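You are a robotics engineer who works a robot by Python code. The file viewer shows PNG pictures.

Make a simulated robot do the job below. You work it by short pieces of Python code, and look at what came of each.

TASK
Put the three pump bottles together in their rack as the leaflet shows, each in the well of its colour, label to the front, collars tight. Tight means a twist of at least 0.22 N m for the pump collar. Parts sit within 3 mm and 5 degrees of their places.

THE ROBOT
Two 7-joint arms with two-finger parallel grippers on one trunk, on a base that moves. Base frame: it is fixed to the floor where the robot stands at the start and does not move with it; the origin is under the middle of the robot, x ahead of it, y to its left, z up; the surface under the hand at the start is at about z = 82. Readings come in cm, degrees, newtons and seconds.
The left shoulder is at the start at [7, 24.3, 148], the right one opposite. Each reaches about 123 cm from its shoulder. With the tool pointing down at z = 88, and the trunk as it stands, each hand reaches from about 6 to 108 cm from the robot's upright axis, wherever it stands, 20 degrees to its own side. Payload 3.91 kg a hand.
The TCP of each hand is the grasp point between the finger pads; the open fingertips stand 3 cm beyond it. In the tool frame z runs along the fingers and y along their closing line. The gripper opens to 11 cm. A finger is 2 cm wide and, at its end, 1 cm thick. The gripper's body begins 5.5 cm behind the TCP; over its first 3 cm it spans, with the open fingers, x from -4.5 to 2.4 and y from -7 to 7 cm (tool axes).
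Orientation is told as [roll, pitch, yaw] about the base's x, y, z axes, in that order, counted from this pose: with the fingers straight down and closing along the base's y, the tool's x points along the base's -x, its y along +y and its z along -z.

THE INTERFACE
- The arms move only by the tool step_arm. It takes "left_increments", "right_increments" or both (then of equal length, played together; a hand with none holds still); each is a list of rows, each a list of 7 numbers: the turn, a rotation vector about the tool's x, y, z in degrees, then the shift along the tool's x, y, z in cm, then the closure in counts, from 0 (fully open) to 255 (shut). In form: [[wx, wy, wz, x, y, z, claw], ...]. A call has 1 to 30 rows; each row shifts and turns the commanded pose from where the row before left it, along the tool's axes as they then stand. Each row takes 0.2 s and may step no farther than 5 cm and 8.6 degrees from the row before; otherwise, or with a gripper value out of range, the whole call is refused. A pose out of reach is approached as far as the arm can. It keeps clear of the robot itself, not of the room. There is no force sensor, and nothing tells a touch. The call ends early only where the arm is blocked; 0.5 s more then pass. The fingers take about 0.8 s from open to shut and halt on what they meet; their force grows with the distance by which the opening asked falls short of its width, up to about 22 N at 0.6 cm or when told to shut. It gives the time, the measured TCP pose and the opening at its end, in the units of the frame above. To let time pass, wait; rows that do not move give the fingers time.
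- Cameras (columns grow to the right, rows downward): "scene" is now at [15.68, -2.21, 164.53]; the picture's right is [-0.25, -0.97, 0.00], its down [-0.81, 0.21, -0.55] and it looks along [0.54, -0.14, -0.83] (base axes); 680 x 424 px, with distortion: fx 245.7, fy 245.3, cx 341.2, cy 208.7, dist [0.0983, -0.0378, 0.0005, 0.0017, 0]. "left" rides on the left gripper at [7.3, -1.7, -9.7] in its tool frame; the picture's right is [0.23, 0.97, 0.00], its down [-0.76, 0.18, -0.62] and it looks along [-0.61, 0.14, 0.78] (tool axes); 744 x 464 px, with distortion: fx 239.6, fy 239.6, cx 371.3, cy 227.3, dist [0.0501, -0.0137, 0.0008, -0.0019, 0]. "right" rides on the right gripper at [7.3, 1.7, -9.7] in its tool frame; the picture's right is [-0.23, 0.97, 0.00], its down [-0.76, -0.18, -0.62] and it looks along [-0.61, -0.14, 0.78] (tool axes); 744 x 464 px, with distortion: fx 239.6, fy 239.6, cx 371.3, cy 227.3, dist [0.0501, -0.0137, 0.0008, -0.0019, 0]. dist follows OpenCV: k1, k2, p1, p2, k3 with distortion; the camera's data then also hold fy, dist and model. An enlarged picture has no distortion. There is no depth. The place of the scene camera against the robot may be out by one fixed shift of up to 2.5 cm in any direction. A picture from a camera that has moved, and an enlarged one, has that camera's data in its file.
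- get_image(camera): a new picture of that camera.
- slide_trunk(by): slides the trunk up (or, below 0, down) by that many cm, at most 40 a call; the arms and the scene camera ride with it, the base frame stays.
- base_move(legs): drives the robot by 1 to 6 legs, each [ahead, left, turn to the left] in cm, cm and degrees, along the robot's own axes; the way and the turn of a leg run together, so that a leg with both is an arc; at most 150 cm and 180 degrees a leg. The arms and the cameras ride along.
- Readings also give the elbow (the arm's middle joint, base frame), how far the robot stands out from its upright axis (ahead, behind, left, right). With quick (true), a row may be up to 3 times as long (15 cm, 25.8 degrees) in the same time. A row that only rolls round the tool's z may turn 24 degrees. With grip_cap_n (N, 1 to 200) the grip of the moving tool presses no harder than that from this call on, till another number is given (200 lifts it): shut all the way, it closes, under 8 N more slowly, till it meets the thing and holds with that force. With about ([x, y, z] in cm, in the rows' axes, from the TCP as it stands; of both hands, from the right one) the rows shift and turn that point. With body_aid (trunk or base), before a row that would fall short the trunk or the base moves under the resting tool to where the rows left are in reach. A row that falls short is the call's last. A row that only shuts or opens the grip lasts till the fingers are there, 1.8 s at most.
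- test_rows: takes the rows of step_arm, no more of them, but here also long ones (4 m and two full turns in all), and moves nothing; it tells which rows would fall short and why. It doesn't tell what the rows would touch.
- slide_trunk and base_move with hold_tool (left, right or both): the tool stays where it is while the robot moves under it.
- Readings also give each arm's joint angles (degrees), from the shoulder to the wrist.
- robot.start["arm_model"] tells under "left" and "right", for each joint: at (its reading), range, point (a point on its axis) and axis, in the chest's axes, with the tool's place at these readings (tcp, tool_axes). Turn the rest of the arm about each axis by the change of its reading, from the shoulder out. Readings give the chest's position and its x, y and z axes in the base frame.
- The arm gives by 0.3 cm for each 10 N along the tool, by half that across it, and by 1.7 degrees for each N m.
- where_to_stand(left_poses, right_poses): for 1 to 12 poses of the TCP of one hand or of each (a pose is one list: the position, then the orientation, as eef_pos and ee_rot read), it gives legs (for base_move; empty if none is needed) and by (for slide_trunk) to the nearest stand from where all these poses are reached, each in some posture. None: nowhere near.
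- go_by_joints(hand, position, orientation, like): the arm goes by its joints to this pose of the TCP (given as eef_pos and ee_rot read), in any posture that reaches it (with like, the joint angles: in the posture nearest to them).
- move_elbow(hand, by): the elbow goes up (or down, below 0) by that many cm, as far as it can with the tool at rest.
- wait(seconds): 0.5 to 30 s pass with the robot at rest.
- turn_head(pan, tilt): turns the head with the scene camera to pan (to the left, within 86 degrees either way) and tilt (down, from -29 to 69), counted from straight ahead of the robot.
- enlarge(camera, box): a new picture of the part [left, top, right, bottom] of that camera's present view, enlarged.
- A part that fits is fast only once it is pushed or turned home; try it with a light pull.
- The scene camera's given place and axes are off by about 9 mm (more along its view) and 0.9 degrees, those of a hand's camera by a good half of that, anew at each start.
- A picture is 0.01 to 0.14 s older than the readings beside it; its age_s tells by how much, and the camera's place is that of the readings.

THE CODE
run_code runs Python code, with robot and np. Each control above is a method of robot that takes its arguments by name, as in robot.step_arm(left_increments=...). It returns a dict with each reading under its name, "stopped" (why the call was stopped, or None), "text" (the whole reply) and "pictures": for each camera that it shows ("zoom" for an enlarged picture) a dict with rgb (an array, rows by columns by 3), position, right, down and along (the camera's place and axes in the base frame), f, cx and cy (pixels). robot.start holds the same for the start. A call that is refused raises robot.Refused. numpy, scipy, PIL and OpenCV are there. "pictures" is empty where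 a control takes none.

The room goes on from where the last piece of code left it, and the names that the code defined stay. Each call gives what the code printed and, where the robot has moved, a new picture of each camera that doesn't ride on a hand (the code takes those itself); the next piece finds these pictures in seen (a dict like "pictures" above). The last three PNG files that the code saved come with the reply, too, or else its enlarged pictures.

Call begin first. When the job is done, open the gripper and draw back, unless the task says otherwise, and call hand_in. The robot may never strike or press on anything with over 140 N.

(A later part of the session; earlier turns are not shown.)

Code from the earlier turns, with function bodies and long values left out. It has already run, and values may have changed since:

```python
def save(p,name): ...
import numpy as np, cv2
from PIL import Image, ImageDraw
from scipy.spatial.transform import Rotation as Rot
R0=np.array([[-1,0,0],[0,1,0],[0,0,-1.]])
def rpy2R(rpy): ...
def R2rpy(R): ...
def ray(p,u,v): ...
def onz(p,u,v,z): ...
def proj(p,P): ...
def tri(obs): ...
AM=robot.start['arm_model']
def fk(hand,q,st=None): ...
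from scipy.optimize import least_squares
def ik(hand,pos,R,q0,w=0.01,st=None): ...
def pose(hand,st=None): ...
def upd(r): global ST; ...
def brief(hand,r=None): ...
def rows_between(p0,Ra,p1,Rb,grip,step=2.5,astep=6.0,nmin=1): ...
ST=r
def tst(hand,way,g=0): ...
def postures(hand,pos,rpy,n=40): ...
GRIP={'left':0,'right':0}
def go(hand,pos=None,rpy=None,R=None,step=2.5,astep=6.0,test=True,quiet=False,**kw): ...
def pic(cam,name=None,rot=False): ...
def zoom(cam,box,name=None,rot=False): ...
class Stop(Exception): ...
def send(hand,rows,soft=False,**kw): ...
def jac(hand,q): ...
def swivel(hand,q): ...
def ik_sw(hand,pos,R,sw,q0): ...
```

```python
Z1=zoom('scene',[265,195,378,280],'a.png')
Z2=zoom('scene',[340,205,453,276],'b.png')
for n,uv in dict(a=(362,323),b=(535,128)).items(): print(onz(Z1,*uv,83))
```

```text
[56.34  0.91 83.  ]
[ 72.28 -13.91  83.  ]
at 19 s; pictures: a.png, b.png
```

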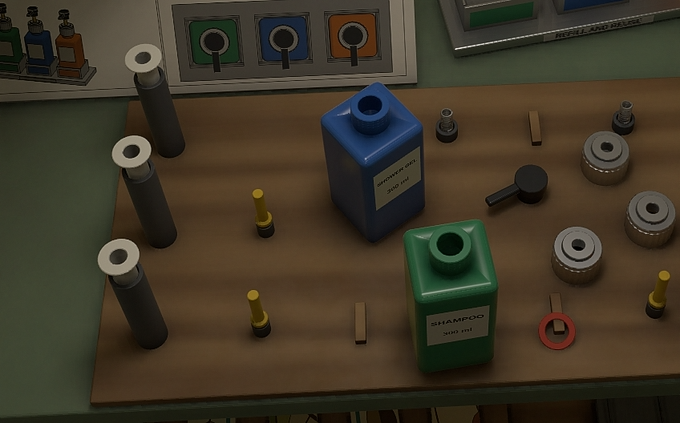

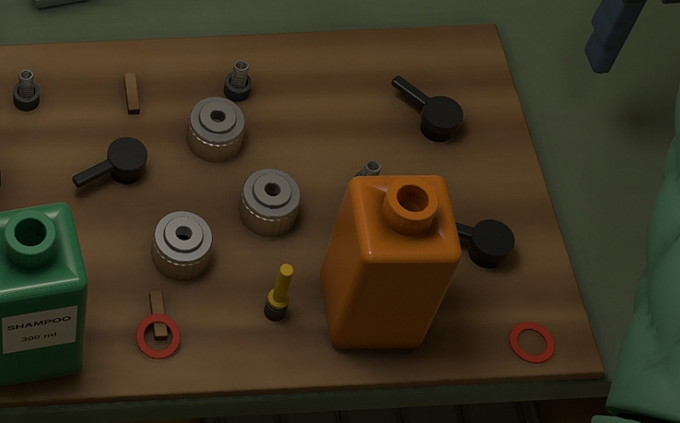

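```python
lib5=r'''
def jac(hand,q):
    t0,Rr,P=fk(hand,q);m=AM[hand];J=np.zeros((6,7));Racc=np.array(ST['chest axes']).T
    for i in range(7):
        a=np.array(m['axis'][i]);a/=np.linalg.norm(a);w=Racc@a
        J[:3,i]=np.cross(w,t0-P[i])*np.pi/180;J[3:,i]=w
        Racc=Racc@Rot.from_rotvec(a*np.radians(q[i]-m['at'][i])).as_matrix()
    return J
def simulate(hand,way,q=None,push=True):
    """way: list of (pos,R) in measured frame. returns q list, elbow list"""
    q=np.array(ST[hand+'_joint angles'] if q is None else q,float)
    t,Rq,_=fk(hand,ST[hand+'_joint angles']);off=pose(hand)[0]-t
    Q=[q.copy()]
    for p1,R1 in way:
        t,Ra,_=fk(hand,q);p1=np.array(p1,float)-off
        rv=Rot.from_matrix(R1@Ra.T).as_rotvec();n=int(max(1,np.linalg.norm(p1-t)/1.5,np.degrees(np.linalg.norm(rv))/6))
        for k in range(1,n+1):
            pk=t+(p1-t)*k/n;Rk=Rot.from_rotvec(rv*k/n).as_matrix()@Ra
            for it in range(3):
                tt,RR,_=fk(hand,q);J=jac(hand,q)
                q=q+np.linalg.pinv(J)@np.r_[pk-tt,np.degrees(Rot.from_matrix(Rk@RR.T).as_rotvec())]
                if push and it<2 and abs(q[5])>106.2:
                    nv=np.linalg.svd(J)[2][-1];g=nv[5]*np.sign(q[5])
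                    if abs(g)>1e-3: q=q-nv*np.clip((abs(q[5])-106.2)/g,-5,5)
            Q.append(q.copy())
    Q=np.array(Q);E=np.array([fk(hand,x)[2][3] for x in Q])
    return Q,E
def fore(hand,way,q=None):
    Q,E=simulate(hand,[(p,rpy2R(r)) for p,r in way],q)
    print(way[-1],'elbow end',E[-1],'ymax %.1f ymin %.1f'%(E[:,1].max(),E[:,1].min()),'q',Q[-1]); return Q[-1]
'''
open('lib5.py','w').write(lib5); exec(lib5)
for p in [(70,-5,110),(62,-5,110),(55,-5,110),(55,-20,110),(55,-5,102),(55,5,102),(55,-5,86),(56,9,86),(56,16,95),(66,16,95),(56,-35,86)]:
    fore('left',[((70,-10,108),(0,0,0)),(p,(0,0,0))])
```

```text
((70, -5, 110), (0, 0, 0)) elbow end [ 49.27  39.29 118.02] ymax 39.3 ymin 34.4 q [  52.78   20.02  -64.27  102.69   57.37 -106.18   69.82]
((62, -5, 110), (0, 0, 0)) elbow end [ 48.23  41.73 117.92] ymax 41.7 ymin 34.4 q [  52.26   22.85  -68.51  112.65   59.13 -106.19   78.6 ]
((55, -5, 110), (0, 0, 0)) elbow end [ 47.63  43.   117.88] ymax 43.0 ymin 34.4 q [  52.08   24.36  -72.46  120.53   59.79 -106.2    86.32]
((55, -20, 110), (0, 0, 0)) elbow end [ 51.73  28.38 117.95] ymax 35.3 ymin 28.4 q [  55.11    8.54  -76.61  108.46   58.5  -106.19   91.13]
((55, -5, 102), (0, 0, 0)) elbow end [ 41.76  42.08 110.8 ] ymax 42.1 ymin 34.4 q [  41.5    23.24  -68.99  116.55   48.98 -105.75   78.84]
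((55, 5, 102), (0, 0, 0)) elbow end [ 37.7   51.32 112.95] ymax 51.3 ymin 34.4 q [  39.25   33.95  -65.53  121.98   50.98 -103.13   74.1 ]
((55, -5, 86), (0, 0, 0)) elbow end [ 37.17  42.   106.94] ymax 42.0 ymin 34.4 q [ 35.15  23.25 -74.44 104.74  40.03 -92.19  73.16]
((56, 9, 86), (0, 0, 0)) elbow end [ 32.63  53.41 110.64] ymax 53.4 ymin 34.4 q [ 32.82  36.66 -70.25 110.31  42.99 -87.8   66.32]
((56, 16, 95), (0, 0, 0)) elbow end [ 31.05  59.83 115.53] ymax 59.8 ymin 34.4 q [ 34.22  45.06 -64.51 119.55  49.6  -92.16  64.74]
((66, 16, 95), (0, 0, 0)) elbow end [ 35.68  56.45 115.73] ymax 56.5 ymin 34.4 q [ 39.31  40.4  -62.85 107.9   52.6  -91.75  57.61]
((56, -35, 86), (0, 0, 0)) elbow end [ 41.88  13.12 108.08] ymax 35.3 ymin 13.1 q [ 40.4   -7.64 -79.48  75.25  38.34 -90.96  77.51]
at 19 s; pictures: none, as the robot has not moved
```

```python
for pos in [(56,16,106),(70,16,106),(56,16,94),(56,9,88),(56,8,106),(85,-12,108),(88,-28,108)]:
    q=ST['left_joint angles']; print('L',pos)
    for sw in [-45,-35,-25,-15]:
        q=ik_sw('left',np.array(pos,float),R0,sw,q); print('   ',sw,fk('left',q)[2][3],q)
for pos in [(56,16,106),(70,16,106),(85,-12,108),(88,-28,108),(56,-5,106)]:
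    q=[30,30,-30,107,40,-115,38]; print('R',pos)
    for sw in [25,35,45,55]:
        q=ik_sw('right',np.array(pos,float),R0,sw,q); print('   ',sw,fk('right',q)[2][3],q)
```

```text
L (56, 16, 106)
    -45 [ 26.91  52.3  106.51] [  21.99   34.03  -38.04  124.88   44.93 -114.73   54.52]
    -35 [ 23.92  46.8  102.02] [  16.46   26.95  -30.    124.88   37.27 -120.76   46.73]
    -25 [21.27 40.46 98.52] [  12.31   19.32  -23.14  124.88   28.18 -125.72   37.52]
    -15 [19.03 33.48 96.13] [   9.27   11.3   -17.11  124.88   17.66 -129.29   26.89]
L (70, 16, 106)
    -45 [ 35.4   48.51 109.12] [  32.69   29.49  -39.31  107.38   45.6  -111.5    46.42]
    -35 [ 33.25  43.45 104.95] [  27.73   23.14  -30.79  107.38   37.25 -117.03   39.56]
    -25 [ 31.34  37.66 101.71] [  23.99   16.23  -23.2   107.38   27.78 -121.52   31.5 ]
    -15 [29.75 31.32 99.49] [  21.31    8.94  -16.29  107.38   17.22 -124.72   22.3 ]
L (56, 16, 94)
    -45 [ 22.02  51.66 104.08] [  15.41   33.36  -40.49  116.89   36.5  -103.7    48.95]
    -35 [ 18.44  46.52 100.21] [   9.82   26.74  -31.95  116.89   29.63 -108.52   41.27]
    -25 [15.34 40.56 97.2 ] [   5.61   19.51  -24.56  116.89   21.93 -112.36   32.8 ]
    -15 [12.82 33.95 95.15] [   2.52   11.87  -17.99  116.89   13.51 -115.04   23.64]
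L (56, 9, 88)
    -45 [ 25.07  48.18 103.18] [ 19.18  29.63 -50.73 110.15  33.88 -97.92  54.09]
    -35 [20.8  43.83 99.65] [  12.8    24.16  -41.68  110.15   27.27 -102.24   46.67]
    -25 [16.93 38.63 96.9 ] [   7.64   17.92  -33.67  110.15   20.04 -105.65   38.67]
    -15 [13.58 32.73 95.02] [   3.56   11.09  -26.5   110.15   12.27 -108.02   30.15]
L (56, 8, 106)
    -45 [ 32.24  48.12 106.77] [  28.5    29.43  -47.73  122.67   45.14 -114.4    62.61]
    -35 [ 28.55  43.18 102.3 ] [  22.     23.31  -39.48  122.67   37.38 -120.39   54.93]
    -25 [25.05 37.38 98.82] [  16.74   16.47  -32.32  122.67   28.22 -125.31   45.86]
    -15 [21.84 30.89 96.45] [  12.52    9.09  -26.02  122.67   17.66 -128.85   35.4 ]
L (85, -12, 108)
    -45 [ 52.01  24.57 118.03] [  54.01    3.91  -54.88   72.12   44.9  -103.36   51.  ]
    -35 [ 49.81  21.53 115.03] [  49.63    0.32  -46.47   72.12   35.7  -107.31   46.17]
    -25 [ 47.55  17.99 112.7 ] [  45.82   -3.86  -38.34   72.12   25.98 -110.44   40.63]
    -15 [ 45.32  14.05 111.11] [  42.61   -8.53  -30.43   72.12   15.8  -112.61   34.5 ]
L (88, -28, 108)
    -45 [ 53.57   8.3  125.3 ] [ 61.78 -13.4  -57.98  46.39  43.9  -95.02  49.46]
    -35 [ 52.     6.6  123.44] [ 58.63 -15.64 -49.51  46.39  34.42 -97.61  46.28]
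    -25 [ 50.35   4.61 121.99] [ 55.82 -18.3  -41.07  46.39  24.76 -99.62  42.68]
    -15 [ 48.66   2.37 120.99] [  53.41  -21.33  -32.62   46.39   14.93 -101.01   38.77]
R (56, 16, 106)
    25 [ 35.08 -23.02 101.68] [  28.87    1.51  -52.7   107.21   27.8  -121.55   64.04]
    35 [ 39.78 -26.88 104.92] [  35.31    5.84  -59.45  107.21   37.29 -117.06   72.09]
    45 [ 44.31 -29.98 109.09] [  42.27    9.35  -66.7   107.2    45.65 -111.53   78.94]
    55 [ 48.51 -32.25 114.06] [  49.7    11.93  -74.41  107.2    52.99 -105.21   84.65]
R (70, 16, 106)
    25 [ 40.88 -19.99 105.99] [  36.17   -2.02  -46.02   90.56   26.75 -116.14   53.09]
    35 [ 44.42 -23.86 108.84] [  41.38    2.4   -53.35   90.56   36.34 -112.28   59.97]
    45 [ 47.84 -27.09 112.51] [  47.13    6.11  -61.08   90.56   45.13 -107.47   65.9 ]
    55 [ 51.04 -29.59 116.88] [  53.38    8.98  -69.21   90.56   53.17 -101.9    70.87]
R (85, -12, 108)
    25 [ 43.27 -32.57 108.55] [  39.1    10.29  -27.04   84.8    26.89 -115.44   28.32]
    35 [ 44.76 -37.26 111.27] [  42.55   15.84  -35.44   84.8    36.64 -111.75   34.8 ]
    45 [ 46.36 -41.36 114.76] [  46.93   20.81  -44.44   84.8    45.66 -107.15   40.37]
    55 [ 48.03 -44.75 118.92] [  52.26   25.04  -54.14   84.8    53.98 -101.8    45.03]
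R (88, -28, 108)
    25 [ 42.41 -39.22 109.67] [  38.9    16.93  -18.17   81.21   26.62 -114.07   15.86]
    35 [ 42.89 -43.91 112.28] [  41.45   22.71  -26.84   81.21   36.37 -110.54   22.07]
    45 [ 43.59 -48.08 115.64] [  45.06   28.05  -36.2    81.21   45.45 -106.12   27.44]
    55 [ 44.48 -51.58 119.64] [  49.85   32.75  -46.43   81.21   53.88 -100.97   31.93]
R (56, -5, 106)
    25 [ 26.95 -36.36  98.97] [  18.94   14.93  -36.38  121.17   28.28 -125.1    49.55]
    35 [ 30.78 -41.87 102.43] [  24.61   21.36  -43.61  121.17   37.49 -120.2    58.52]
    45 [ 34.72 -46.52 106.89] [  31.41   27.    -51.86  121.16   45.33 -114.24   66.11]
    55 [ 38.67 -50.16 112.19] [  39.43   31.63  -61.26  121.16   51.96 -107.47   72.47]
at 19 s; pictures: none, as the robot has not moved
```

```python
lib6=r'''
YMAX=41.5;YMIN=-46.0
def go(hand,pos=None,rpy=None,R=None,step=2.5,astep=6.0,test=True,quiet=False,fix=0,tol=0.04,**kw):
    p0,Ra=pose(hand)
    p1=p0 if pos is None else np.array(pos,float)
    Rb=R if R is not None else (Ra if rpy is None else rpy2R(rpy))
    rows=rows_between(p0,Ra,p1,Rb,GRIP[hand],step,astep)
    if test:
        Q,E=simulate(hand,[(p1,Rb)])
        if E[:,1].max()>max(YMAX,E[0,1]+.2) or E[:,1].min()<min(YMIN,E[0,1]-.2): raise Stop('elbow forecast %s %s'%(E[:,1].max(),E[:,1].min()))
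        tr=rows_between(p0,Ra,p1,Rb,GRIP[hand],4.9,8.5)[:30]
        t=robot.test_rows(**{hand+'_increments':tr})
        if 'every row' not in t['text']: raise Stop(t['text'])
    r=send(hand,rows,**kw)
    for i in range(fix):
        p0,Ra=pose(hand)
        if np.linalg.norm(p1-p0)<tol and np.degrees(Rot.from_matrix(Ra.T@Rb).magnitude())<0.2: break
        r=send(hand,rows_between(p0,Ra,p1,Rb,GRIP[hand],1,3)+[[0,0,0,0,0,0,GRIP[hand]]],**kw)
    if not quiet: brief(hand)
    return r
def rest(s=0.5): return upd(robot.wait(seconds=s))
'''
open('lib6.py','w').write(lib6); exec(lib6)
VIEWS=[]
go('left',[74,-10,109],[0,0,0])
go('left',[58,-12,107],[0,0,0]); rest(); brief('left')
VIEWS.append(pic('left','a.png',True))
go('left',[55,-26,107],[0,0,0]); rest(); brief('left')
VIEWS.append(pic('left','b.png',True))
```

```text
left t 22.0 pos [74.09, -9.84, 109.16] rot [-0.1, 0.0, 0.0] gap 11.0 elb [51.54, 34.27, 118.78] q [54.9, 14.3, -65.4, 93.7, 55.6, -104.1, 67.4] 
left t 23.9 pos [57.96, -11.81, 106.96] rot [-0.1, -0.1, 0.0] gap 11.0 elb [50.62, 37.13, 118.24] q [54.8, 17.7, -77.5, 111.0, 58.1, -101.6, 86.2] 
left t 24.4 pos [57.98, -11.82, 106.96] rot [-0.1, 0.0, 0.0] gap 11.0 elb [50.62, 37.13, 118.24] q [54.8, 17.7, -77.5, 110.9, 58.2, -101.6, 86.1] 
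left t 26.1 pos [54.95, -26.15, 106.96] rot [0.3, 0.2, 0.0] gap 11.0 elb [52.04, 23.46, 117.78] q [55.4, 2.9, -80.2, 101.0, 56.5, -102.7, 91.3] 
left t 26.6 pos [54.99, -26.19, 106.9] rot [0.3, 0.2, 0.0] gap 11.0 elb [52.04, 23.46, 117.78] q [55.4, 2.8, -80.2, 101.0, 56.5, -102.7, 91.3]
at 27 s; pictures: scene, a.png, b.png
```

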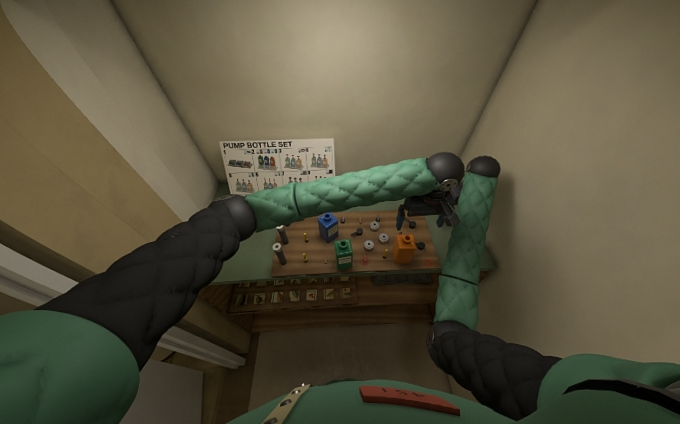

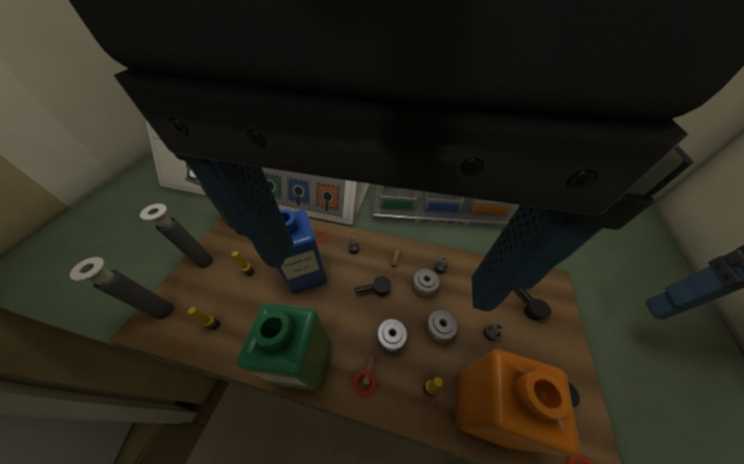

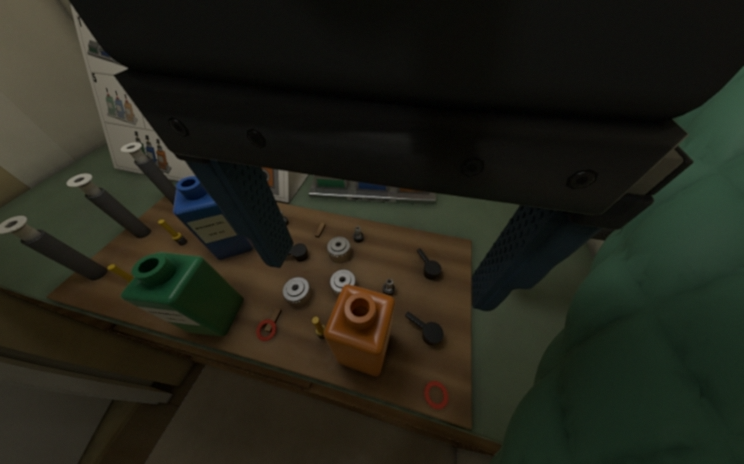

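```python
A,B=VIEWS
def fl(u,v): return 743-u,463-v
pts=dict(p1=((87,270),(13,226)),p2=((154,212),(80,181)),greenneck=((271,327),(150,266)),orangeneck=((549,393),(361,307)),g1=((364,382),(266,329)),
 c1=((393,335),(295,291)),c2=((443,325),(343,281)),c3=((426,281),(339,246)),h1=((382,285),(300,250)),h2=((540,308),(433,268)),boardBR=((567,272),(471,240)),s2=((443,261),(357,229)),s3=((497,328),(389,283)),pis3=((437,382),(316,320)))
for n,(a,b) in pts.items():
    print(n,*tri([(A,*fl(*a)),(B,*fl(*b))]))
def zat(cam,P,name=None,z=6,rot=None):
    p0=pic(cam) ; u,v=proj(p0,P)[0]; H,W=p0['rgb'].shape[:2]; w,h=W/z,H/z
    l=np.clip(u-w/2,0,W-w);t=np.clip(v-h/2,0,H-h)
    return zoom(cam,[l,t,l+w,t+h],name,rot if rot is not None else cam!='scene')
z=zoom('left',[743-490,463-420,743-290,463-295],'a.png',True)
z=zoom('left',[743-400,463-345,743-230,463-240],'b.png',True)
z=zoom('left',[743-150,463-300,743-0,463-200],'c.png',True)
```

```text
p1 [56.42 16.96 95.12] [0.14 0.14]
p2 [64.38 16.05 95.58] [0.15 0.15]
greenneck [54.95 -4.12 96.44] [0.13 0.13]
orangeneck [ 55.45 -25.12  96.35] [0.06 0.06]
g1 [ 54.49 -11.77  83.86] [0.11 0.11]
c1 [ 59.66 -14.14  85.97] [0.2 0.2]
c2 [ 62.57 -20.09  85.71] [0.03 0.03]
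c3 [ 68.42 -17.53  85.56] [0.02 0.02]
h1 [ 66.59 -11.47  85.04] [0.01 0.01]
h2 [ 68.26 -32.65  84.86] [0.04 0.04]
boardBR [ 76.56 -38.88  83.05] [0.04 0.04]
s2 [ 71.94 -19.6   86.27] [0.03 0.03]
s3 [ 63.82 -26.61  85.62] [0.04 0.04]
pis3 [ 55.74 -19.18  88.28] [0.03 0.03]
at 27 s; pictures: a.png, b.png, c.png
```

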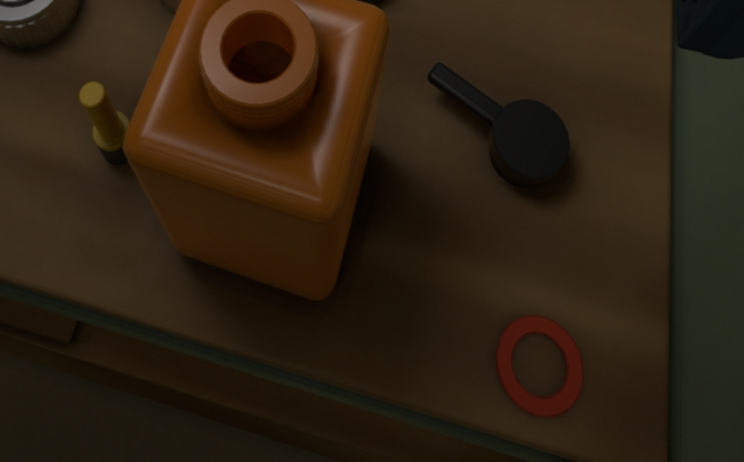

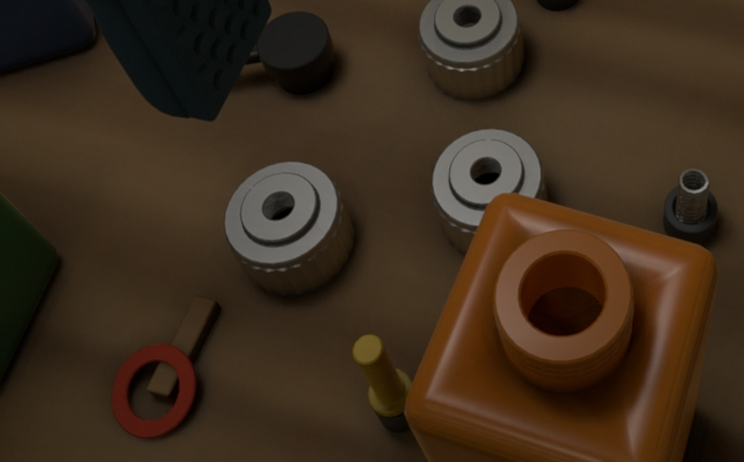

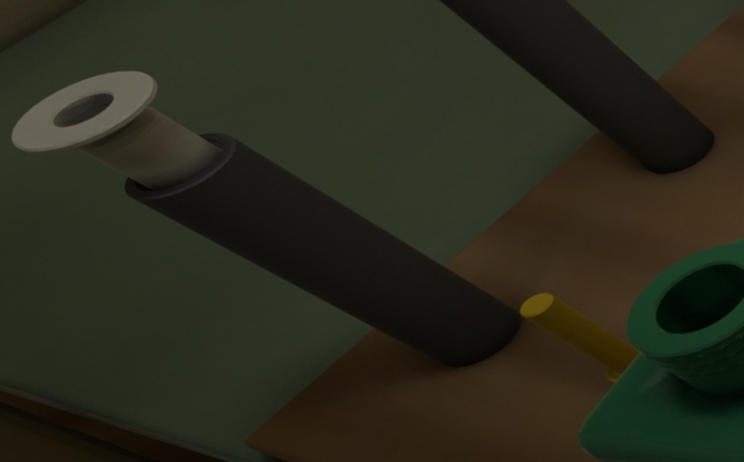

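```python
lib7=r'''
from scipy import ndimage as ndi
from scipy.signal import fftconvolve
CAL={'left':np.zeros(6),'right':np.zeros(6),'scene':np.zeros(6)}
CAMS={}
for c_ in ['left','right']:
    p_=robot.get_image(camera=c_)['pictures'][c_]; CAMS[c_]={k:p_[k] for k in ['f','fy','cx','cy','dist']}
CAMS['scene']={k:robot.start['pictures']['scene'][k] for k in ['f','fy','cx','cy','dist']}
SIZE={'left':(744,464),'right':(744,464),'scene':(680,424)}
def cor(p,cal=None):
    """picture with corrected camera pose"""
    if p.get('cor'): return p
    cal=CAL[p['cam']] if cal is None else cal
    Rn=np.stack([p['right'],p['down'],p['along']],1);U,_,Vt=np.linalg.svd(Rn);Rn=U@Vt
    R=Rn@Rot.from_rotvec(np.radians(cal[3:6])).as_matrix()
    q=dict(p);q['position']=np.array(p['position'])+Rn@cal[:3];q['right'],q['down'],q['along']=R.T;q['cor']=True
    return q
def bright(im,g=None):
    im=im.astype(float);g=g or 235/max(np.percentile(im,99.5),1)
    return (255*np.clip(im*g/255,0,1)**0.8).astype(np.uint8)
def show(im,name): Image.fromarray(np.ascontiguousarray(im)).save(name)
def zat(cam,P,name=None,z=6,base=None):
    p0=base or pic(cam); u,v=proj(cor(p0),P)[0]; W,H=SIZE[cam]; w,h=W/z,H/z
    if not(0<u<W and 0<v<H) or (np.array(P)-p0['position'])@p0['along']<=0: return None
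    l=np.clip(u-w/2,0,W-w);t=np.clip(v-h/2,0,H-h)
    p=zoom(cam,[l,t,l+w,t+h])
    if name: show(bright(p['rgb'] if cam=='scene' else p['rgb'][::-1,::-1]),name)
    return p
def samp(p,P,sig=0):
    uv=proj(p,P.reshape(-1,3));im=p['rgb'].astype(np.float32)
    if sig: im=cv2.GaussianBlur(im,(0,0),sig)
    return np.stack([ndi.map_coordinates(im[...,k],[uv[:,1],uv[:,0]],order=1,mode='nearest') for k in range(3)],-1).reshape(P.shape)
def ortho(p,C,half=2.5,res=0.0125):
    """top view on plane z=C[2]; up=+x, left=+y"""
    p=cor(p);g=np.arange(-half,half+res/2,res);X,Y=np.meshgrid(-g,-g,indexing='ij')
    return samp(p,np.stack([C[0]+X,C[1]+Y,np.full_like(X,C[2])],-1))
CH={'g':lambda a:a.mean(-1),'lg':lambda a:40*np.log(a.mean(-1)+8),'red':lambda a:(a[...,0]-1.5*a[...,1]),'yel':lambda a:a[...,0]+a[...,1]-2.5*a[...,2]}
def circ(p,C,r,pol,ch='g',search=0.8,arc=None,rtol=0.12,tolin=0.02):
    """horizontal circle; pol=+1: brighter outside. returns dict(c,r,inl,rms)"""
    p=cor(p);C=np.array(C,float);f=CH[ch]
    if search>0:
        res=0.025;half=search+r+0.3
        o=f(ortho(p,C,half,res));gx=ndi.gaussian_filter(o,1.5,order=(1,0));gy=ndi.gaussian_filter(o,1.5,order=(0,1))
        m=np.hypot(gx,gy);s=np.percentile(m,85)+1e-6;gx,gy=gx/(m+s),gy/(m+s)
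        n=int((r*(1+rtol)+0.1)/res);I,J=np.mgrid[-n:n+1,-n:n+1];D=np.hypot(I,J)+1e-9;best=(-1e9,)
        for rr in r*np.linspace(1-rtol,1+rtol,7):
            w=np.exp(-((D*res-rr)/0.03)**2);w/=w.sum()
            sc=pol*(fftconvolve(gx,(w*I/D)[::-1,::-1],'same')+fftconvolve(gy,(w*J/D)[::-1,::-1],'same'))
            N=sc.shape[0];I2,J2=np.mgrid[:N,:N];sc[np.hypot(I2*res-half,J2*res-half)>search]=-9
            i,j=np.unravel_index(sc.argmax(),sc.shape)
            if sc[i,j]>best[0]: best=(sc[i,j],i,j,rr)
        C=C+np.array([half-best[1]*res,half-best[2]*res,0]);r=best[3]
    a=np.radians(np.arange(0,360,4) if arc is None else np.arange(arc[0],arc[1],3));e=np.stack([np.cos(a),np.sin(a),0*a],1)
    for w in [0.09,0.06]:
        t=np.linspace(-w-0.04,w+0.04,53)
        prof=f(samp(p,C+e[:,None,:]*(r+t)[None,:,None],1.0))
        g=pol*ndi.gaussian_filter1d(prof,2,axis=1,order=1);g[:,abs(t)>w]=-9
        k=g.argmax(1);mag=g.max(1);pts=(C+e*(r+t[k])[:,None])[:,:2];ok=(mag>0.25*np.percentile(mag,70))&(abs(t[k])<w-0.006)
        if ok.sum()<8: return dict(c=C,r=r,inl=0,rms=9,pts=pts)
        s=least_squares(lambda x:np.hypot(*(pts[ok]-x[:2]).T)-x[2],[C[0],C[1],r],loss='cauchy',f_scale=0.01)
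        C=np.r_[s.x[:2],C[2]];r=s.x[2]
    d=np.hypot(*(pts-C[:2]).T)-r;inl=ok&(abs(d)<tolin)
    return dict(c=C,r=r,inl=inl.mean(),rms=np.sqrt((d[inl]**2).mean()) if inl.any() else 9,pts=pts,uv=proj(p,C)[0])
def drawc(p,fits,rot=None):
    p=cor(p);im=bright(p['rgb']).copy();a=np.linspace(0,2*np.pi,37)
    for c,r in fits:
        for u,v in proj(p,np.array(c)+r*np.stack([np.cos(a),np.sin(a),0*a],1)): 
            if abs(u)<5000 and abs(v)<5000: cv2.circle(im,(int(round(u)),int(round(v))),1,(0,255,0),-1)
    return im[::-1,::-1] if (p['cam']!='scene' if rot is None else rot) else im
def tile(ims,nc=3,w=372):
    ims=[cv2.resize(np.ascontiguousarray(i).astype(np.uint8),(w,int(w*i.shape[0]/i.shape[1])),interpolation=cv2.INTER_AREA) for i in ims]
    h=max(i.shape[0] for i in ims);out=np.zeros((h*((len(ims)+nc-1)//nc),w*nc,3),np.uint8)
    for k,i in enumerate(ims): out[k//nc*h:k//nc*h+i.shape[0],k%nc*w:k%nc*w+w]=i
    return out
'''
open('lib7.py','w').write(lib7); exec(lib7)
B=pic('left')
g2=onz(B,*fl(436,395),83.2); print(g2)
TG={'c1':([59.66,-14.14,85.9],0.45,1,'g'),'c2':([62.57,-20.09,85.8],0.45,1,'g'),'c3':([68.42,-17.53,85.7],0.45,1,'g'),
    'on':([55.45,-25.12,96.35],0.85,1,'g'),'gn':([54.95,-4.12,96.4],0.85,1,'g'),'g2':(list(g2),1.3,-1,'red'),
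    'p1':([56.42,16.96,95.3],0.55,1,'g'),'p2':([64.38,16.05,95.5],0.55,1,'g')}
ims=[]
for n,(C,r,pol,ch) in TG.items():
    p=zat('left',C,base=B)
    if p is None: continue
    f=circ(p,C,r,pol,ch,rtol=0.2); print(n,f['c'],'r %.3f inl %.2f rms %.3f'%(f['r'],f['inl'],f['rms'])); ims.append(drawc(p,[(f['c'],f['r'])]))
show(tile(ims),'a.png')
```

```text
[ 52.29 -34.37  83.2 ]
c1 [ 60.09 -13.72  85.9 ] r 0.516 inl 1.00 rms 0.005
c2 [ 62.83 -19.8   85.8 ] r 0.514 inl 1.00 rms 0.004
c3 [ 68.79 -17.17  85.7 ] r 0.516 inl 1.00 rms 0.005
on [ 55.41 -24.91  96.35] r 0.891 inl 0.88 rms 0.007
gn [54.93 -3.73 96.4 ] r 0.854 inl 1.00 rms 0.004
g2 [ 52.39 -34.29  83.2 ] r 1.358 inl 1.00 rms 0.003
p1 [56.45 17.32 95.3 ] r 0.560 inl 0.90 rms 0.010
p2 [64.55 16.72 95.5 ] r 0.554 inl 0.81 rms 0.011
at 27 s; pictures: a.png
```

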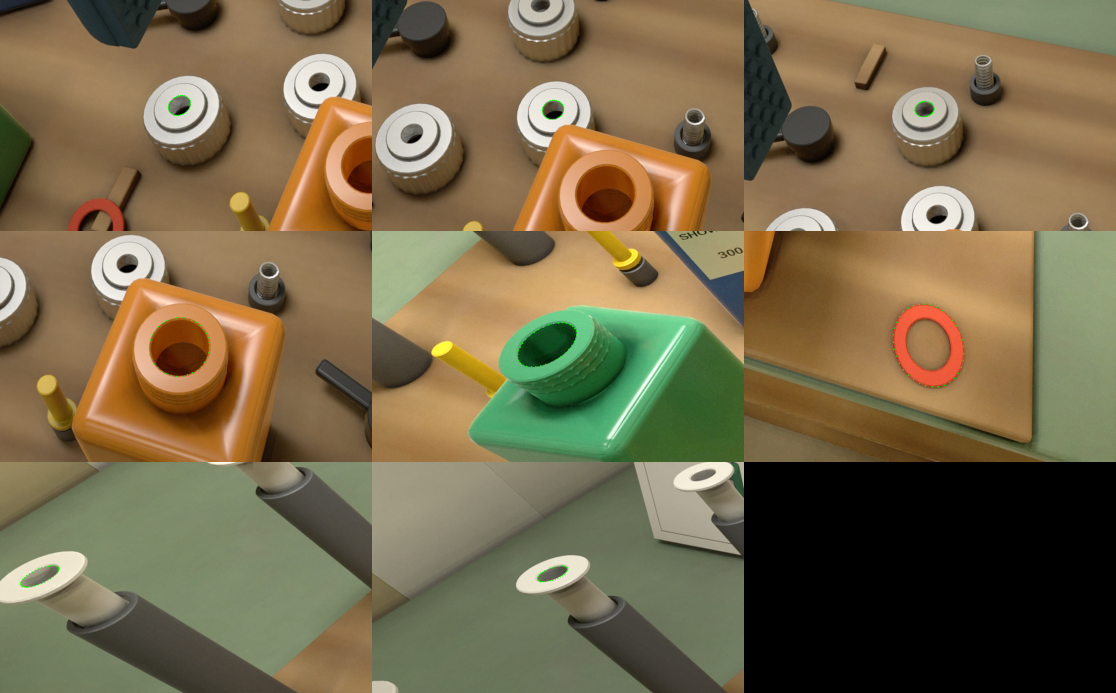

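```python
d=np.array([54.93,-3.73,96.4])-onz(Z1,449,245,96.4); print(d)
TG['bn']=(list(onz(Z1,370,104,96.4)+d),0.87,1,'g'); TG['p3']=(list(onz(Z1,143,61,95.5)+d),0.55,1,'g')
TG['g3']=(list(onz(A,*fl(320,238),83.2)),1.35,-1,'red')
for n in ['c1','c2','c3']: TG[n]=(TG[n][0],0.515,1,'g')
TG['g2']=(TG['g2'][0],1.35,-1,'red')
print(TG)
OBS=[];NV=[0];BASES=[]
def survey(names=None,cam='left'):
    rest(); B=pic(cam); BASES.append(B); out=[]
    for n,(C,r,pol,ch) in TG.items():
        if names and n not in names: continue
        p=zat(cam,C,base=B)
        if p is None: continue
        f=circ(p,C,r,pol,ch,rtol=0.1,search=1.0)
        if f['inl']>0.7 and f['rms']<0.012 and abs(f['r']/r-1)<0.12:
            OBS.append(dict(n=n,p=p,uv=f['uv'],view=NV[0],r=f['r'],c=f['c'],inl=f['inl'])); out.append('%s(%.2f,%.2f r%.3f i%.2f)'%(n,f['c'][0],f['c'][1],f['r'],f['inl']))
    NV[0]+=1; print(' '.join(out)); return B
survey()
ims=[]
for pos,rpy in [((58,-12,105),(0,0,0)),((60,-14,105),(0,0,50)),((62,-14,104),(0,0,-45)),((60,-12,105),(0,0,-90))]:
    go('left',pos,rpy,astep=8); ims.append(bright(survey()['rgb'][::-1,::-1]))
show(tile(ims,2,600),'a.png')
```

```text
[0.24 1.45 0.  ]
{'c1': ([59.66, -14.14, 85.9], 0.515, 1, 'g'), 'c2': ([62.57, -20.09, 85.8], 0.515, 1, 'g'), 'c3': ([68.42, -17.53, 85.7], 0.515, 1, 'g'), 'on': ([55.45, -25.12, 96.35], 0.85, 1, 'g'), 'gn': ([54.95, -4.12, 96.4], 0.85, 1, 'g'), 'g2': ([np.float64(52.29467949093181), np.float64(-34.3678044861398), np.float64(83.2)], 1.35, -1, 'red'), 'p1': ([56.42, 16.96, 95.3], 0.55, 1, 'g'), 'p2': ([64.38, 16.05, 95.5], 0.55, 1, 'g'), 'bn': ([np.float64(66.37123594832238), np.float64(0.6555340358227626), np.float64(96.4)], 0.87, 1, 'g'), 'p3': ([np.float64(72.24727094315799), np.float64(16.637289355767994), np.float64(95.5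)], 0.55, 1, 'g'), 'g3': ([np.float64(73.97376223796613), np.float64(1.1765139770679713), np.float64(83.2)], 1.35, -1, 'red')}
c1(60.08,-13.74 r0.515 i1.00) c2(62.82,-19.81 r0.513 i1.00) c3(68.78,-17.19 r0.516 i0.97) on(55.41,-24.93 r0.891 i0.88) gn(54.93,-3.74 r0.855 i1.00) g2(52.38,-34.30 r1.358 i1.00) p1(56.44,17.29 r0.560 i0.90) p2(64.54,16.69 r0.553 i0.79) bn(66.56,1.07 r0.849 i1.00)
left t 28.8 pos [57.95, -11.92, 105.06] rot [0.1, -0.3, -0.1] gap 11.0 elb [50.15, 37.31, 117.84] q [54.1, 17.7, -78.5, 110.0, 56.7, -100.3, 85.6] 
c1(60.25,-13.90 r0.514 i1.00) c2(62.96,-19.99 r0.514 i0.99) c3(68.88,-17.47 r0.517 i0.93) on(55.51,-24.99 r0.850 i0.83) gn(55.13,-3.96 r0.852 i1.00) p1(56.78,17.19 r0.564 i1.00) p2(64.82,16.67 r0.555 i1.00)
left t 31.1 pos [59.9, -14.17, 104.98] rot [0.3, 0.0, 50.0] gap 11.0 elb [49.06, 33.93, 114.72] q [50.5, 14.3, -73.5, 106.0, 53.5, -103.6, 131.7] 
c1(60.22,-13.99 r0.515 i1.00) c2(62.91,-20.07 r0.518 i1.00) c3(68.83,-17.51 r0.517 i1.00) g3(74.40,1.49 r1.379 i0.82)
left t 34.4 pos [61.95, -13.87, 103.95] rot [0.0, 0.2, -45.3] gap 11.0 elb [54.66, 35.83, 124.73] q [63.7, 16.3, -87.8, 103.5, 63.7, -90.7, 41.2] 
c3(68.71,-17.46 r0.514 i0.94) on(55.36,-24.90 r0.848 i0.97) bn(66.46,0.77 r0.852 i1.00) g3(74.24,1.61 r1.381 i0.71)
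left t 36.4 pos [60.08, -12.09, 105.21] rot [0.2, -0.2, -89.9] gap 11.0 elb [55.98, 37.94, 128.76] q [68.6, 18.5, -93.0, 107.7, 66.9, -86.8, 0.4] 
on(55.46,-24.72 r0.852 i1.00)
at 37 s; pictures: scene, a.png
```

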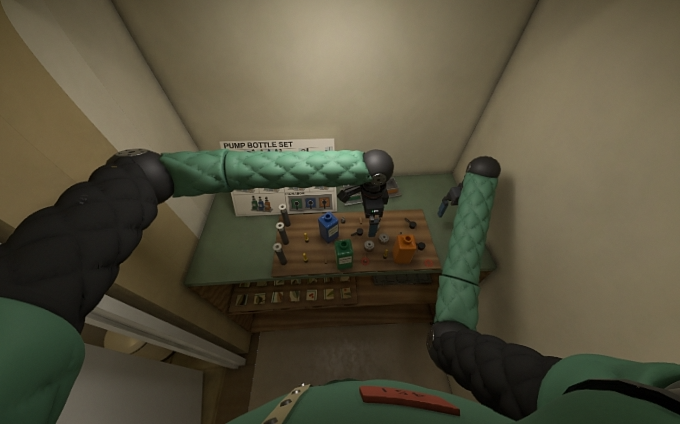

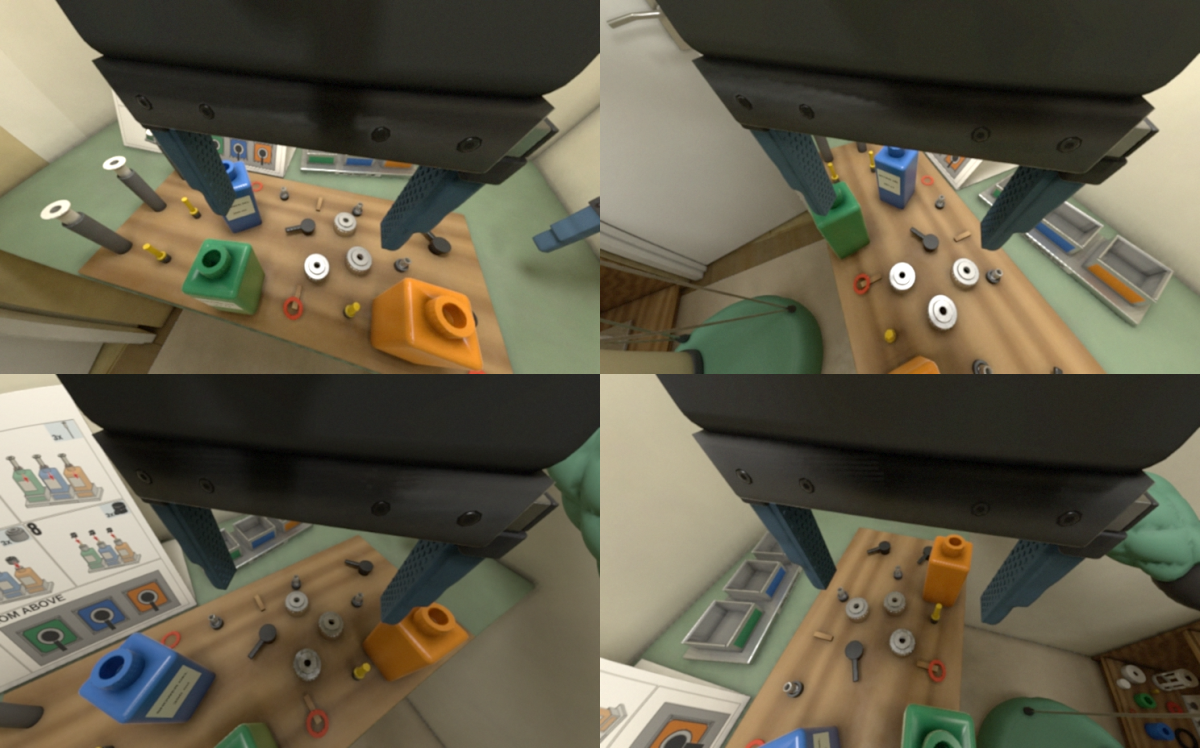

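```python
ALL=[]
def survey(names=None,cam='left'):
    rest(); B=pic(cam); BASES.append(B); out=[]
    for n,(C,r,pol,ch) in TG.items():
        if names and n not in names: continue
        p=zat(cam,C,base=B)
        if p is None: continue
        f=circ(p,C,r,pol,ch,rtol=0.1,search=1.0)
        o=dict(n=n,p=p,uv=f.get('uv'),view=NV[0],r=f['r'],c=f['c'],inl=f['inl']); ALL.append(o)
        if f['inl']>0.7 and f['rms']<0.012 and abs(f['r']/r-1)<0.12:
            OBS.append(o); out.append('%s(%.2f,%.2f r%.3f i%.2f)'%(n,f['c'][0],f['c'][1],f['r'],f['inl']))
    NV[0]+=1; print(' '.join(out)); return B
survey()
show(tile([drawc(o['p'],[(o['c'],o['r'])]) for o in ALL]),'b.png')
ims=[]
for pos,rpy in [((62,-14,105),(0,0,-135)),((62,-15,105),(0,0,-179)),((64,-15,104),(0,25,-179)),((60,-24,104),(0,0,-179))]:
    go('left',pos,rpy,astep=8); ims.append(bright(survey()['rgb'][::-1,::-1]))
show(tile(ims,2,600),'a.png')
```

```text
on(55.46,-24.71 r0.852 i1.00)
left t 39.2 pos [61.96, -13.99, 104.88] rot [0.0, -0.1, -135.4] gap 11.0 elb [57.96, 35.56, 132.14] q [73.1, 16.0, -97.3, 103.9, 70.8, -82.5, -45.2] 
c2(63.02,-19.63 r0.475 i0.78) c3(68.90,-17.15 r0.520 i0.91) on(55.61,-24.62 r0.853 i1.00) gn(55.30,-3.49 r0.848 i0.98)
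left t 41.4 pos [61.93, -14.96, 105.0] rot [0.1, 0.0, -178.9] gap 11.0 elb [58.59, 34.25, 134.73] q [76.7, 14.4, -101.2, 103.4, 73.3, -79.0, -87.1] 
c1(60.24,-13.76 r0.507 i0.90) c2(62.94,-19.82 r0.475 i0.79) c3(68.79,-17.30 r0.522 i1.00) on(55.58,-24.85 r0.858 i0.73)
left t 43.2 pos [63.72, -15.05, 104.08] rot [0.1, 25.2, -178.9] gap 11.0 elb [59.12, 32.63, 136.56] q [79.0, 12.6, -108.5, 108.3, 47.0, -80.0, -73.1] 
c1(60.25,-13.90 r0.458 i1.00) c2(62.85,-20.02 r0.514 i0.93) c3(68.74,-17.49 r0.519 i1.00) bn(66.73,0.74 r0.843 i1.00) g3(74.36,1.41 r1.354 i1.00)
left t 45.1 pos [60.29, -23.92, 103.71] rot [-0.1, -0.1, -178.8] gap 11.0 elb [59.03, 25.32, 132.87] q [74.5, 5.1, -100.4, 96.3, 72.8, -80.3, -84.8] 
c2(62.95,-19.64 r0.519 i1.00) gn(55.34,-3.67 r0.842 i1.00)
at 46 s; pictures: scene, b.png, a.png
```

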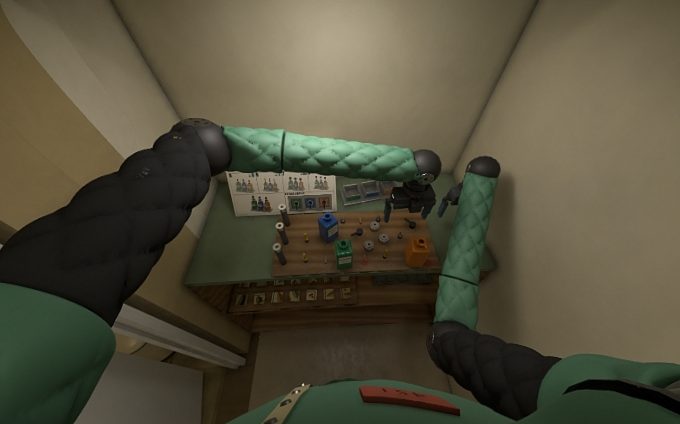

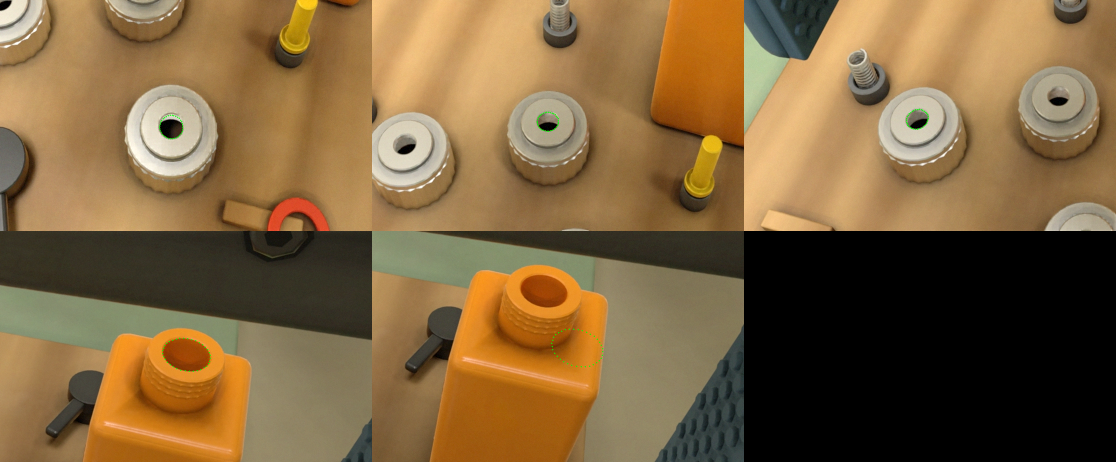

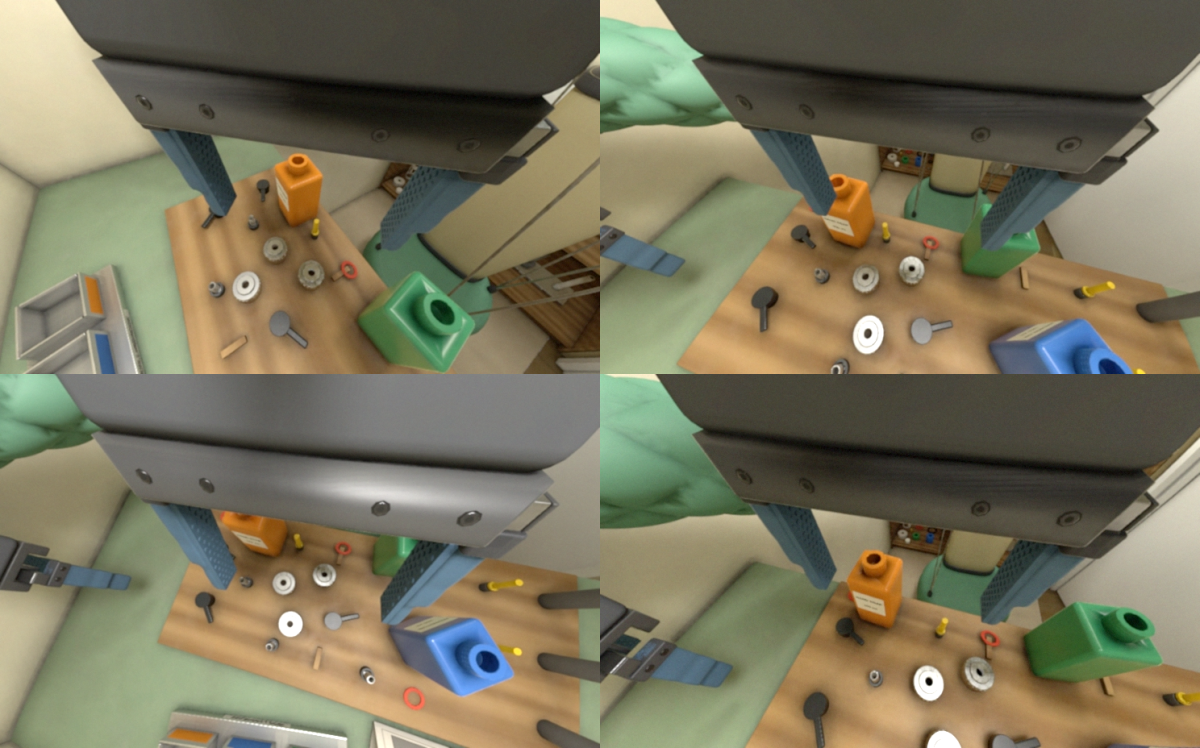

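```python
Z=zoom('scene',[340,205,453,276])
show(np.vstack([bright(Z2['rgb']),bright(Z['rgb'])]),'a.png')
last=[o for o in ALL if o['view']==NV[0]-1]
show(tile([drawc(o['p'],[(o['c'],o['r'])]) for o in last]),'b.png')
print([(o['n'],o['c'],o['r'],o['inl']) for o in last])
```

```text
[('c1', array([ 60.63, -13.99,  85.9 ]), np.float64(0.6355569616065461), np.float64(0.3333333333333333)), ('c2', array([ 62.95, -19.64,  85.8 ]), np.float64(0.5185647636971958), np.float64(1.0)), ('on', array([ 56.4 , -25.3 ,  96.35]), np.float64(0.7625039392189576), np.float64(0.2777777777777778)), ('gn', array([55.34, -3.67, 96.4 ]), np.float64(0.8424679697359365), np.float64(1.0)), ('g2', array([ 52.55, -34.03,  83.2 ]), np.float64(1.417114427293005), np.float64(0.34444444444444444))]
at 46 s; pictures: a.png, b.png
```

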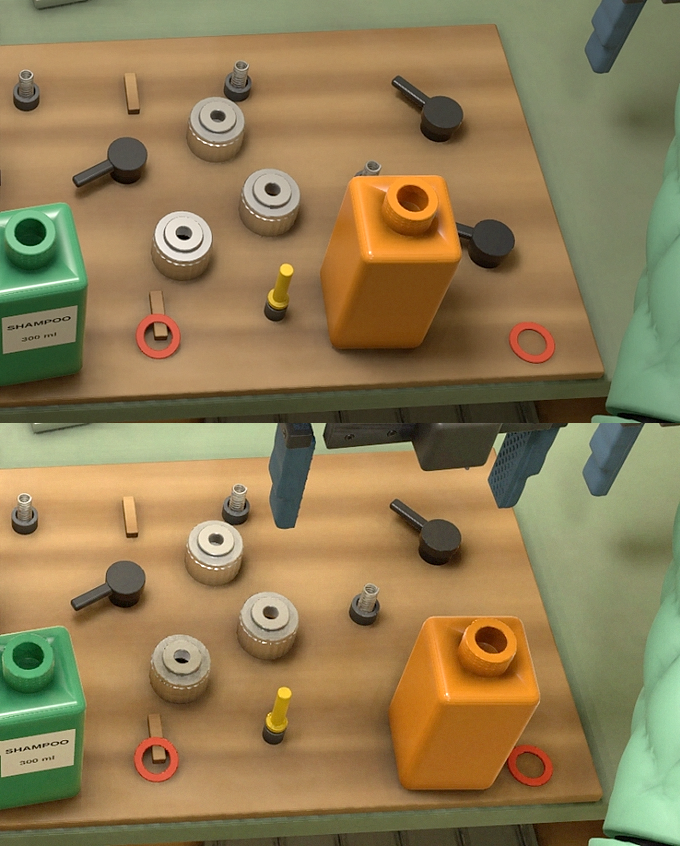

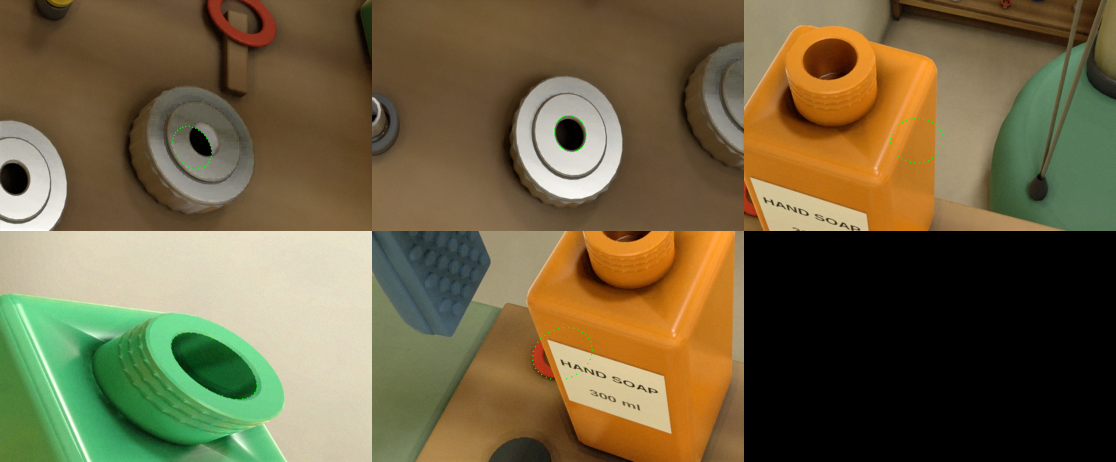

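```python
def BA(obs,cam='left',perview=False,verbose=True,prior=(0.03,0.06)):
    names=sorted({o['n'] for o in obs});names=[n for n in names if len({o['view'] for o in obs if o['n']==n})>=2]
    obs=[o for o in obs if o['n'] in names];views=sorted({o['view'] for o in obs})
    X0=np.array([[o['c'] for o in obs if o['n']==n][0] for n in names])
    def res(x,full=False):
        X=x[6:6+3*len(names)].reshape(-1,3);V=x[6+3*len(names):].reshape(-1,6);out=[]
        for o in obs:
            cal=x[:6]+(V[views.index(o['view'])] if perview else 0)
            p=cor(o['p'],cal);P=X[names.index(o['n'])];oo,d=ray(p,*o['uv']);e=(P-oo)-d*((P-oo)@d);out.append(e)
        out=np.array(out)
        if full: return out
        return np.r_[out.ravel()/(0.01 if perview else 0.03),(V/np.repeat(prior,3)).ravel()]
    x0=np.r_[CAL[cam],X0.ravel(),np.zeros(6*len(views) if perview else 0)]
    s=least_squares(res,x0,loss='soft_l1',f_scale=1.5);x=s.x;e=res(x,True)
    cov=np.linalg.inv(s.jac.T@s.jac)
    X=dict(zip(names,x[6:6+3*len(names)].reshape(-1,3)))
    if verbose:
        print('cal',np.round(x[:6],3).tolist(),'sd',np.round(np.sqrt(np.diag(cov))[:6],3).tolist(),'rms',np.sqrt((e**2).sum(1).mean()))
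        for n in names: print(n,X[n],len([o for o in obs if o['n']==n]))
        for k,v in enumerate(views):
            print(v,' '.join('%s%s'%(o['n'],np.round(ee*10,1).tolist()) for o,ee in zip(obs,e) if o['view']==v), x[6+3*len(names):].reshape(-1,6)[k] if perview else '')
    return x[:6],X
good=[o for o in OBS if not(o['n'][0]=='c' and o['r']<0.5) and o['inl']>0.8]
cal,X=BA(good)
cal2,X2=BA(good,perview=True)
```

```text
cal [0.419, 0.055, 0.486, 0.314, -0.903, 0.498] sd [0.046, 0.056, 0.065, 0.092, 0.084, 0.075] rms 0.055244513622646374
bn [66.91  0.62 96.07] 3
c1 [ 60.22 -13.86  85.87] 4
c2 [ 62.87 -19.91  85.71] 5
c3 [ 68.69 -17.47  85.69] 7
g3 [74.65  1.41 82.77] 2
gn [55.43 -3.7  96.02] 4
on [ 55.5  -24.74  96.05] 6
p1 [57.56 18.16 94.21] 2
0 c1[-0.2, 0.5, 0.1] c2[-0.2, 0.1, -0.1] c3[-0.3, 0.0, -0.2] on[-0.7, 0.1, -0.3] gn[-0.0, 0.3, 0.3] p1[0.6, -0.1, 0.0] bn[0.1, -0.1, 0.0] 
1 c1[-0.4, -0.7, -0.1] c2[-0.1, -0.2, 0.0] c3[-0.2, -0.2, -0.1] on[0.1, 0.1, -0.0] gn[-0.2, 0.2, 0.1] p1[-0.6, 0.1, -0.0] 
2 c1[0.5, -0.0, 0.1] c2[1.0, 0.1, 0.2] c3[0.5, 0.1, 0.2] g3[-0.0, 0.0, 0.0] 
3 c3[0.2, -0.0, 0.1] on[0.2, 0.2, -0.2] bn[-0.1, 0.0, -0.1] 
4 on[0.2, -0.0, 0.0] 
5 on[0.1, -0.1, 0.1] 
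6 c3[-1.0, -1.3, 0.3] on[-0.1, -0.4, 0.4] gn[-0.0, -0.5, -0.1] 
7 c1[0.1, 0.0, -0.0] c3[0.9, 0.3, -0.0] 
8 c2[0.1, 0.4, -0.1] c3[-0.0, 0.4, -0.1] bn[-0.0, 0.1, 0.0] g3[0.0, -0.0, -0.0] 
9 c2[-0.3, -0.5, 0.0] gn[0.3, -0.1, -0.3] 
cal [0.344, 0.041, 0.499, 0.283, -0.714, 0.35] sd [0.038, 0.081, 0.105, 0.065, 0.104, 0.125] rms 0.005472416136699214
bn [66.86  0.67 96.08] 3
c1 [ 60.26 -13.82  85.73] 4
c2 [ 62.87 -19.88  85.68] 5
c3 [ 68.7  -17.42  85.68] 7
g3 [74.55  1.41 82.92] 2
gn [55.36 -3.8  96.07] 4
on [ 55.52 -24.75  96.1 ] 6
p1 [57.28 17.47 94.62] 2
0 c1[-0.0, 0.0, 0.0] c2[0.0, -0.0, 0.0] c3[0.0, 0.0, 0.0] on[-0.1, 0.0, -0.0] gn[-0.0, -0.0, -0.0] p1[0.0, -0.0, 0.0] bn[0.0, -0.0, -0.0] [ 0.02 -0.03  0.01  0.01 -0.03  0.18]
1 c1[-0.1, -0.1, -0.0] c2[-0.1, 0.0, -0.0] c3[0.1, 0.0, 0.0] on[0.1, 0.0, 0.0] gn[0.0, 0.0, 0.0] p1[-0.0, 0.0, -0.0] [ 0.   -0.01 -0.02  0.09  0.03 -0.07]
2 c1[0.1, -0.0, 0.0] c2[0.1, 0.0, 0.0] c3[-0.1, -0.0, -0.1] g3[-0.0, 0.0, 0.0] [-0.03  0.01  0.02 -0.04  0.01 -0.06]
3 c3[0.0, 0.0, -0.0] on[-0.0, -0.0, 0.0] bn[-0.0, 0.0, 0.0] [ 0.02  0.   -0.03  0.01  0.04  0.  ]
4 on[0.0, -0.0, 0.0] [-0.    0.02 -0.   -0.03 -0.   -0.01]
5 on[-0.0, -0.0, 0.0] [-0.    0.02 -0.   -0.03 -0.01 -0.01]
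6 c3[-0.0, -0.0, 0.0] on[0.0, 0.0, -0.0] gn[-0.0, -0.0, -0.0] [ 0.    0.04  0.08 -0.13  0.   -0.01]
7 c1[0.0, 0.0, -0.0] c3[0.0, -0.0, 0.0] [-0.   -0.04 -0.03  0.13 -0.01  0.  ]
8 c2[-0.0, 0.0, -0.0] c3[0.0, 0.0, -0.0] bn[-0.0, 0.0, 0.0] g3[0.0, -0.0, -0.0] [-0.05 -0.01  0.    0.03 -0.07  0.02]
9 c2[-0.0, -0.0, -0.0] gn[0.0, 0.0, 0.0] [ 0.02  0.    0.   -0.02  0.03  0.04]
at 46 s; pictures: none, as the robot has not moved
```

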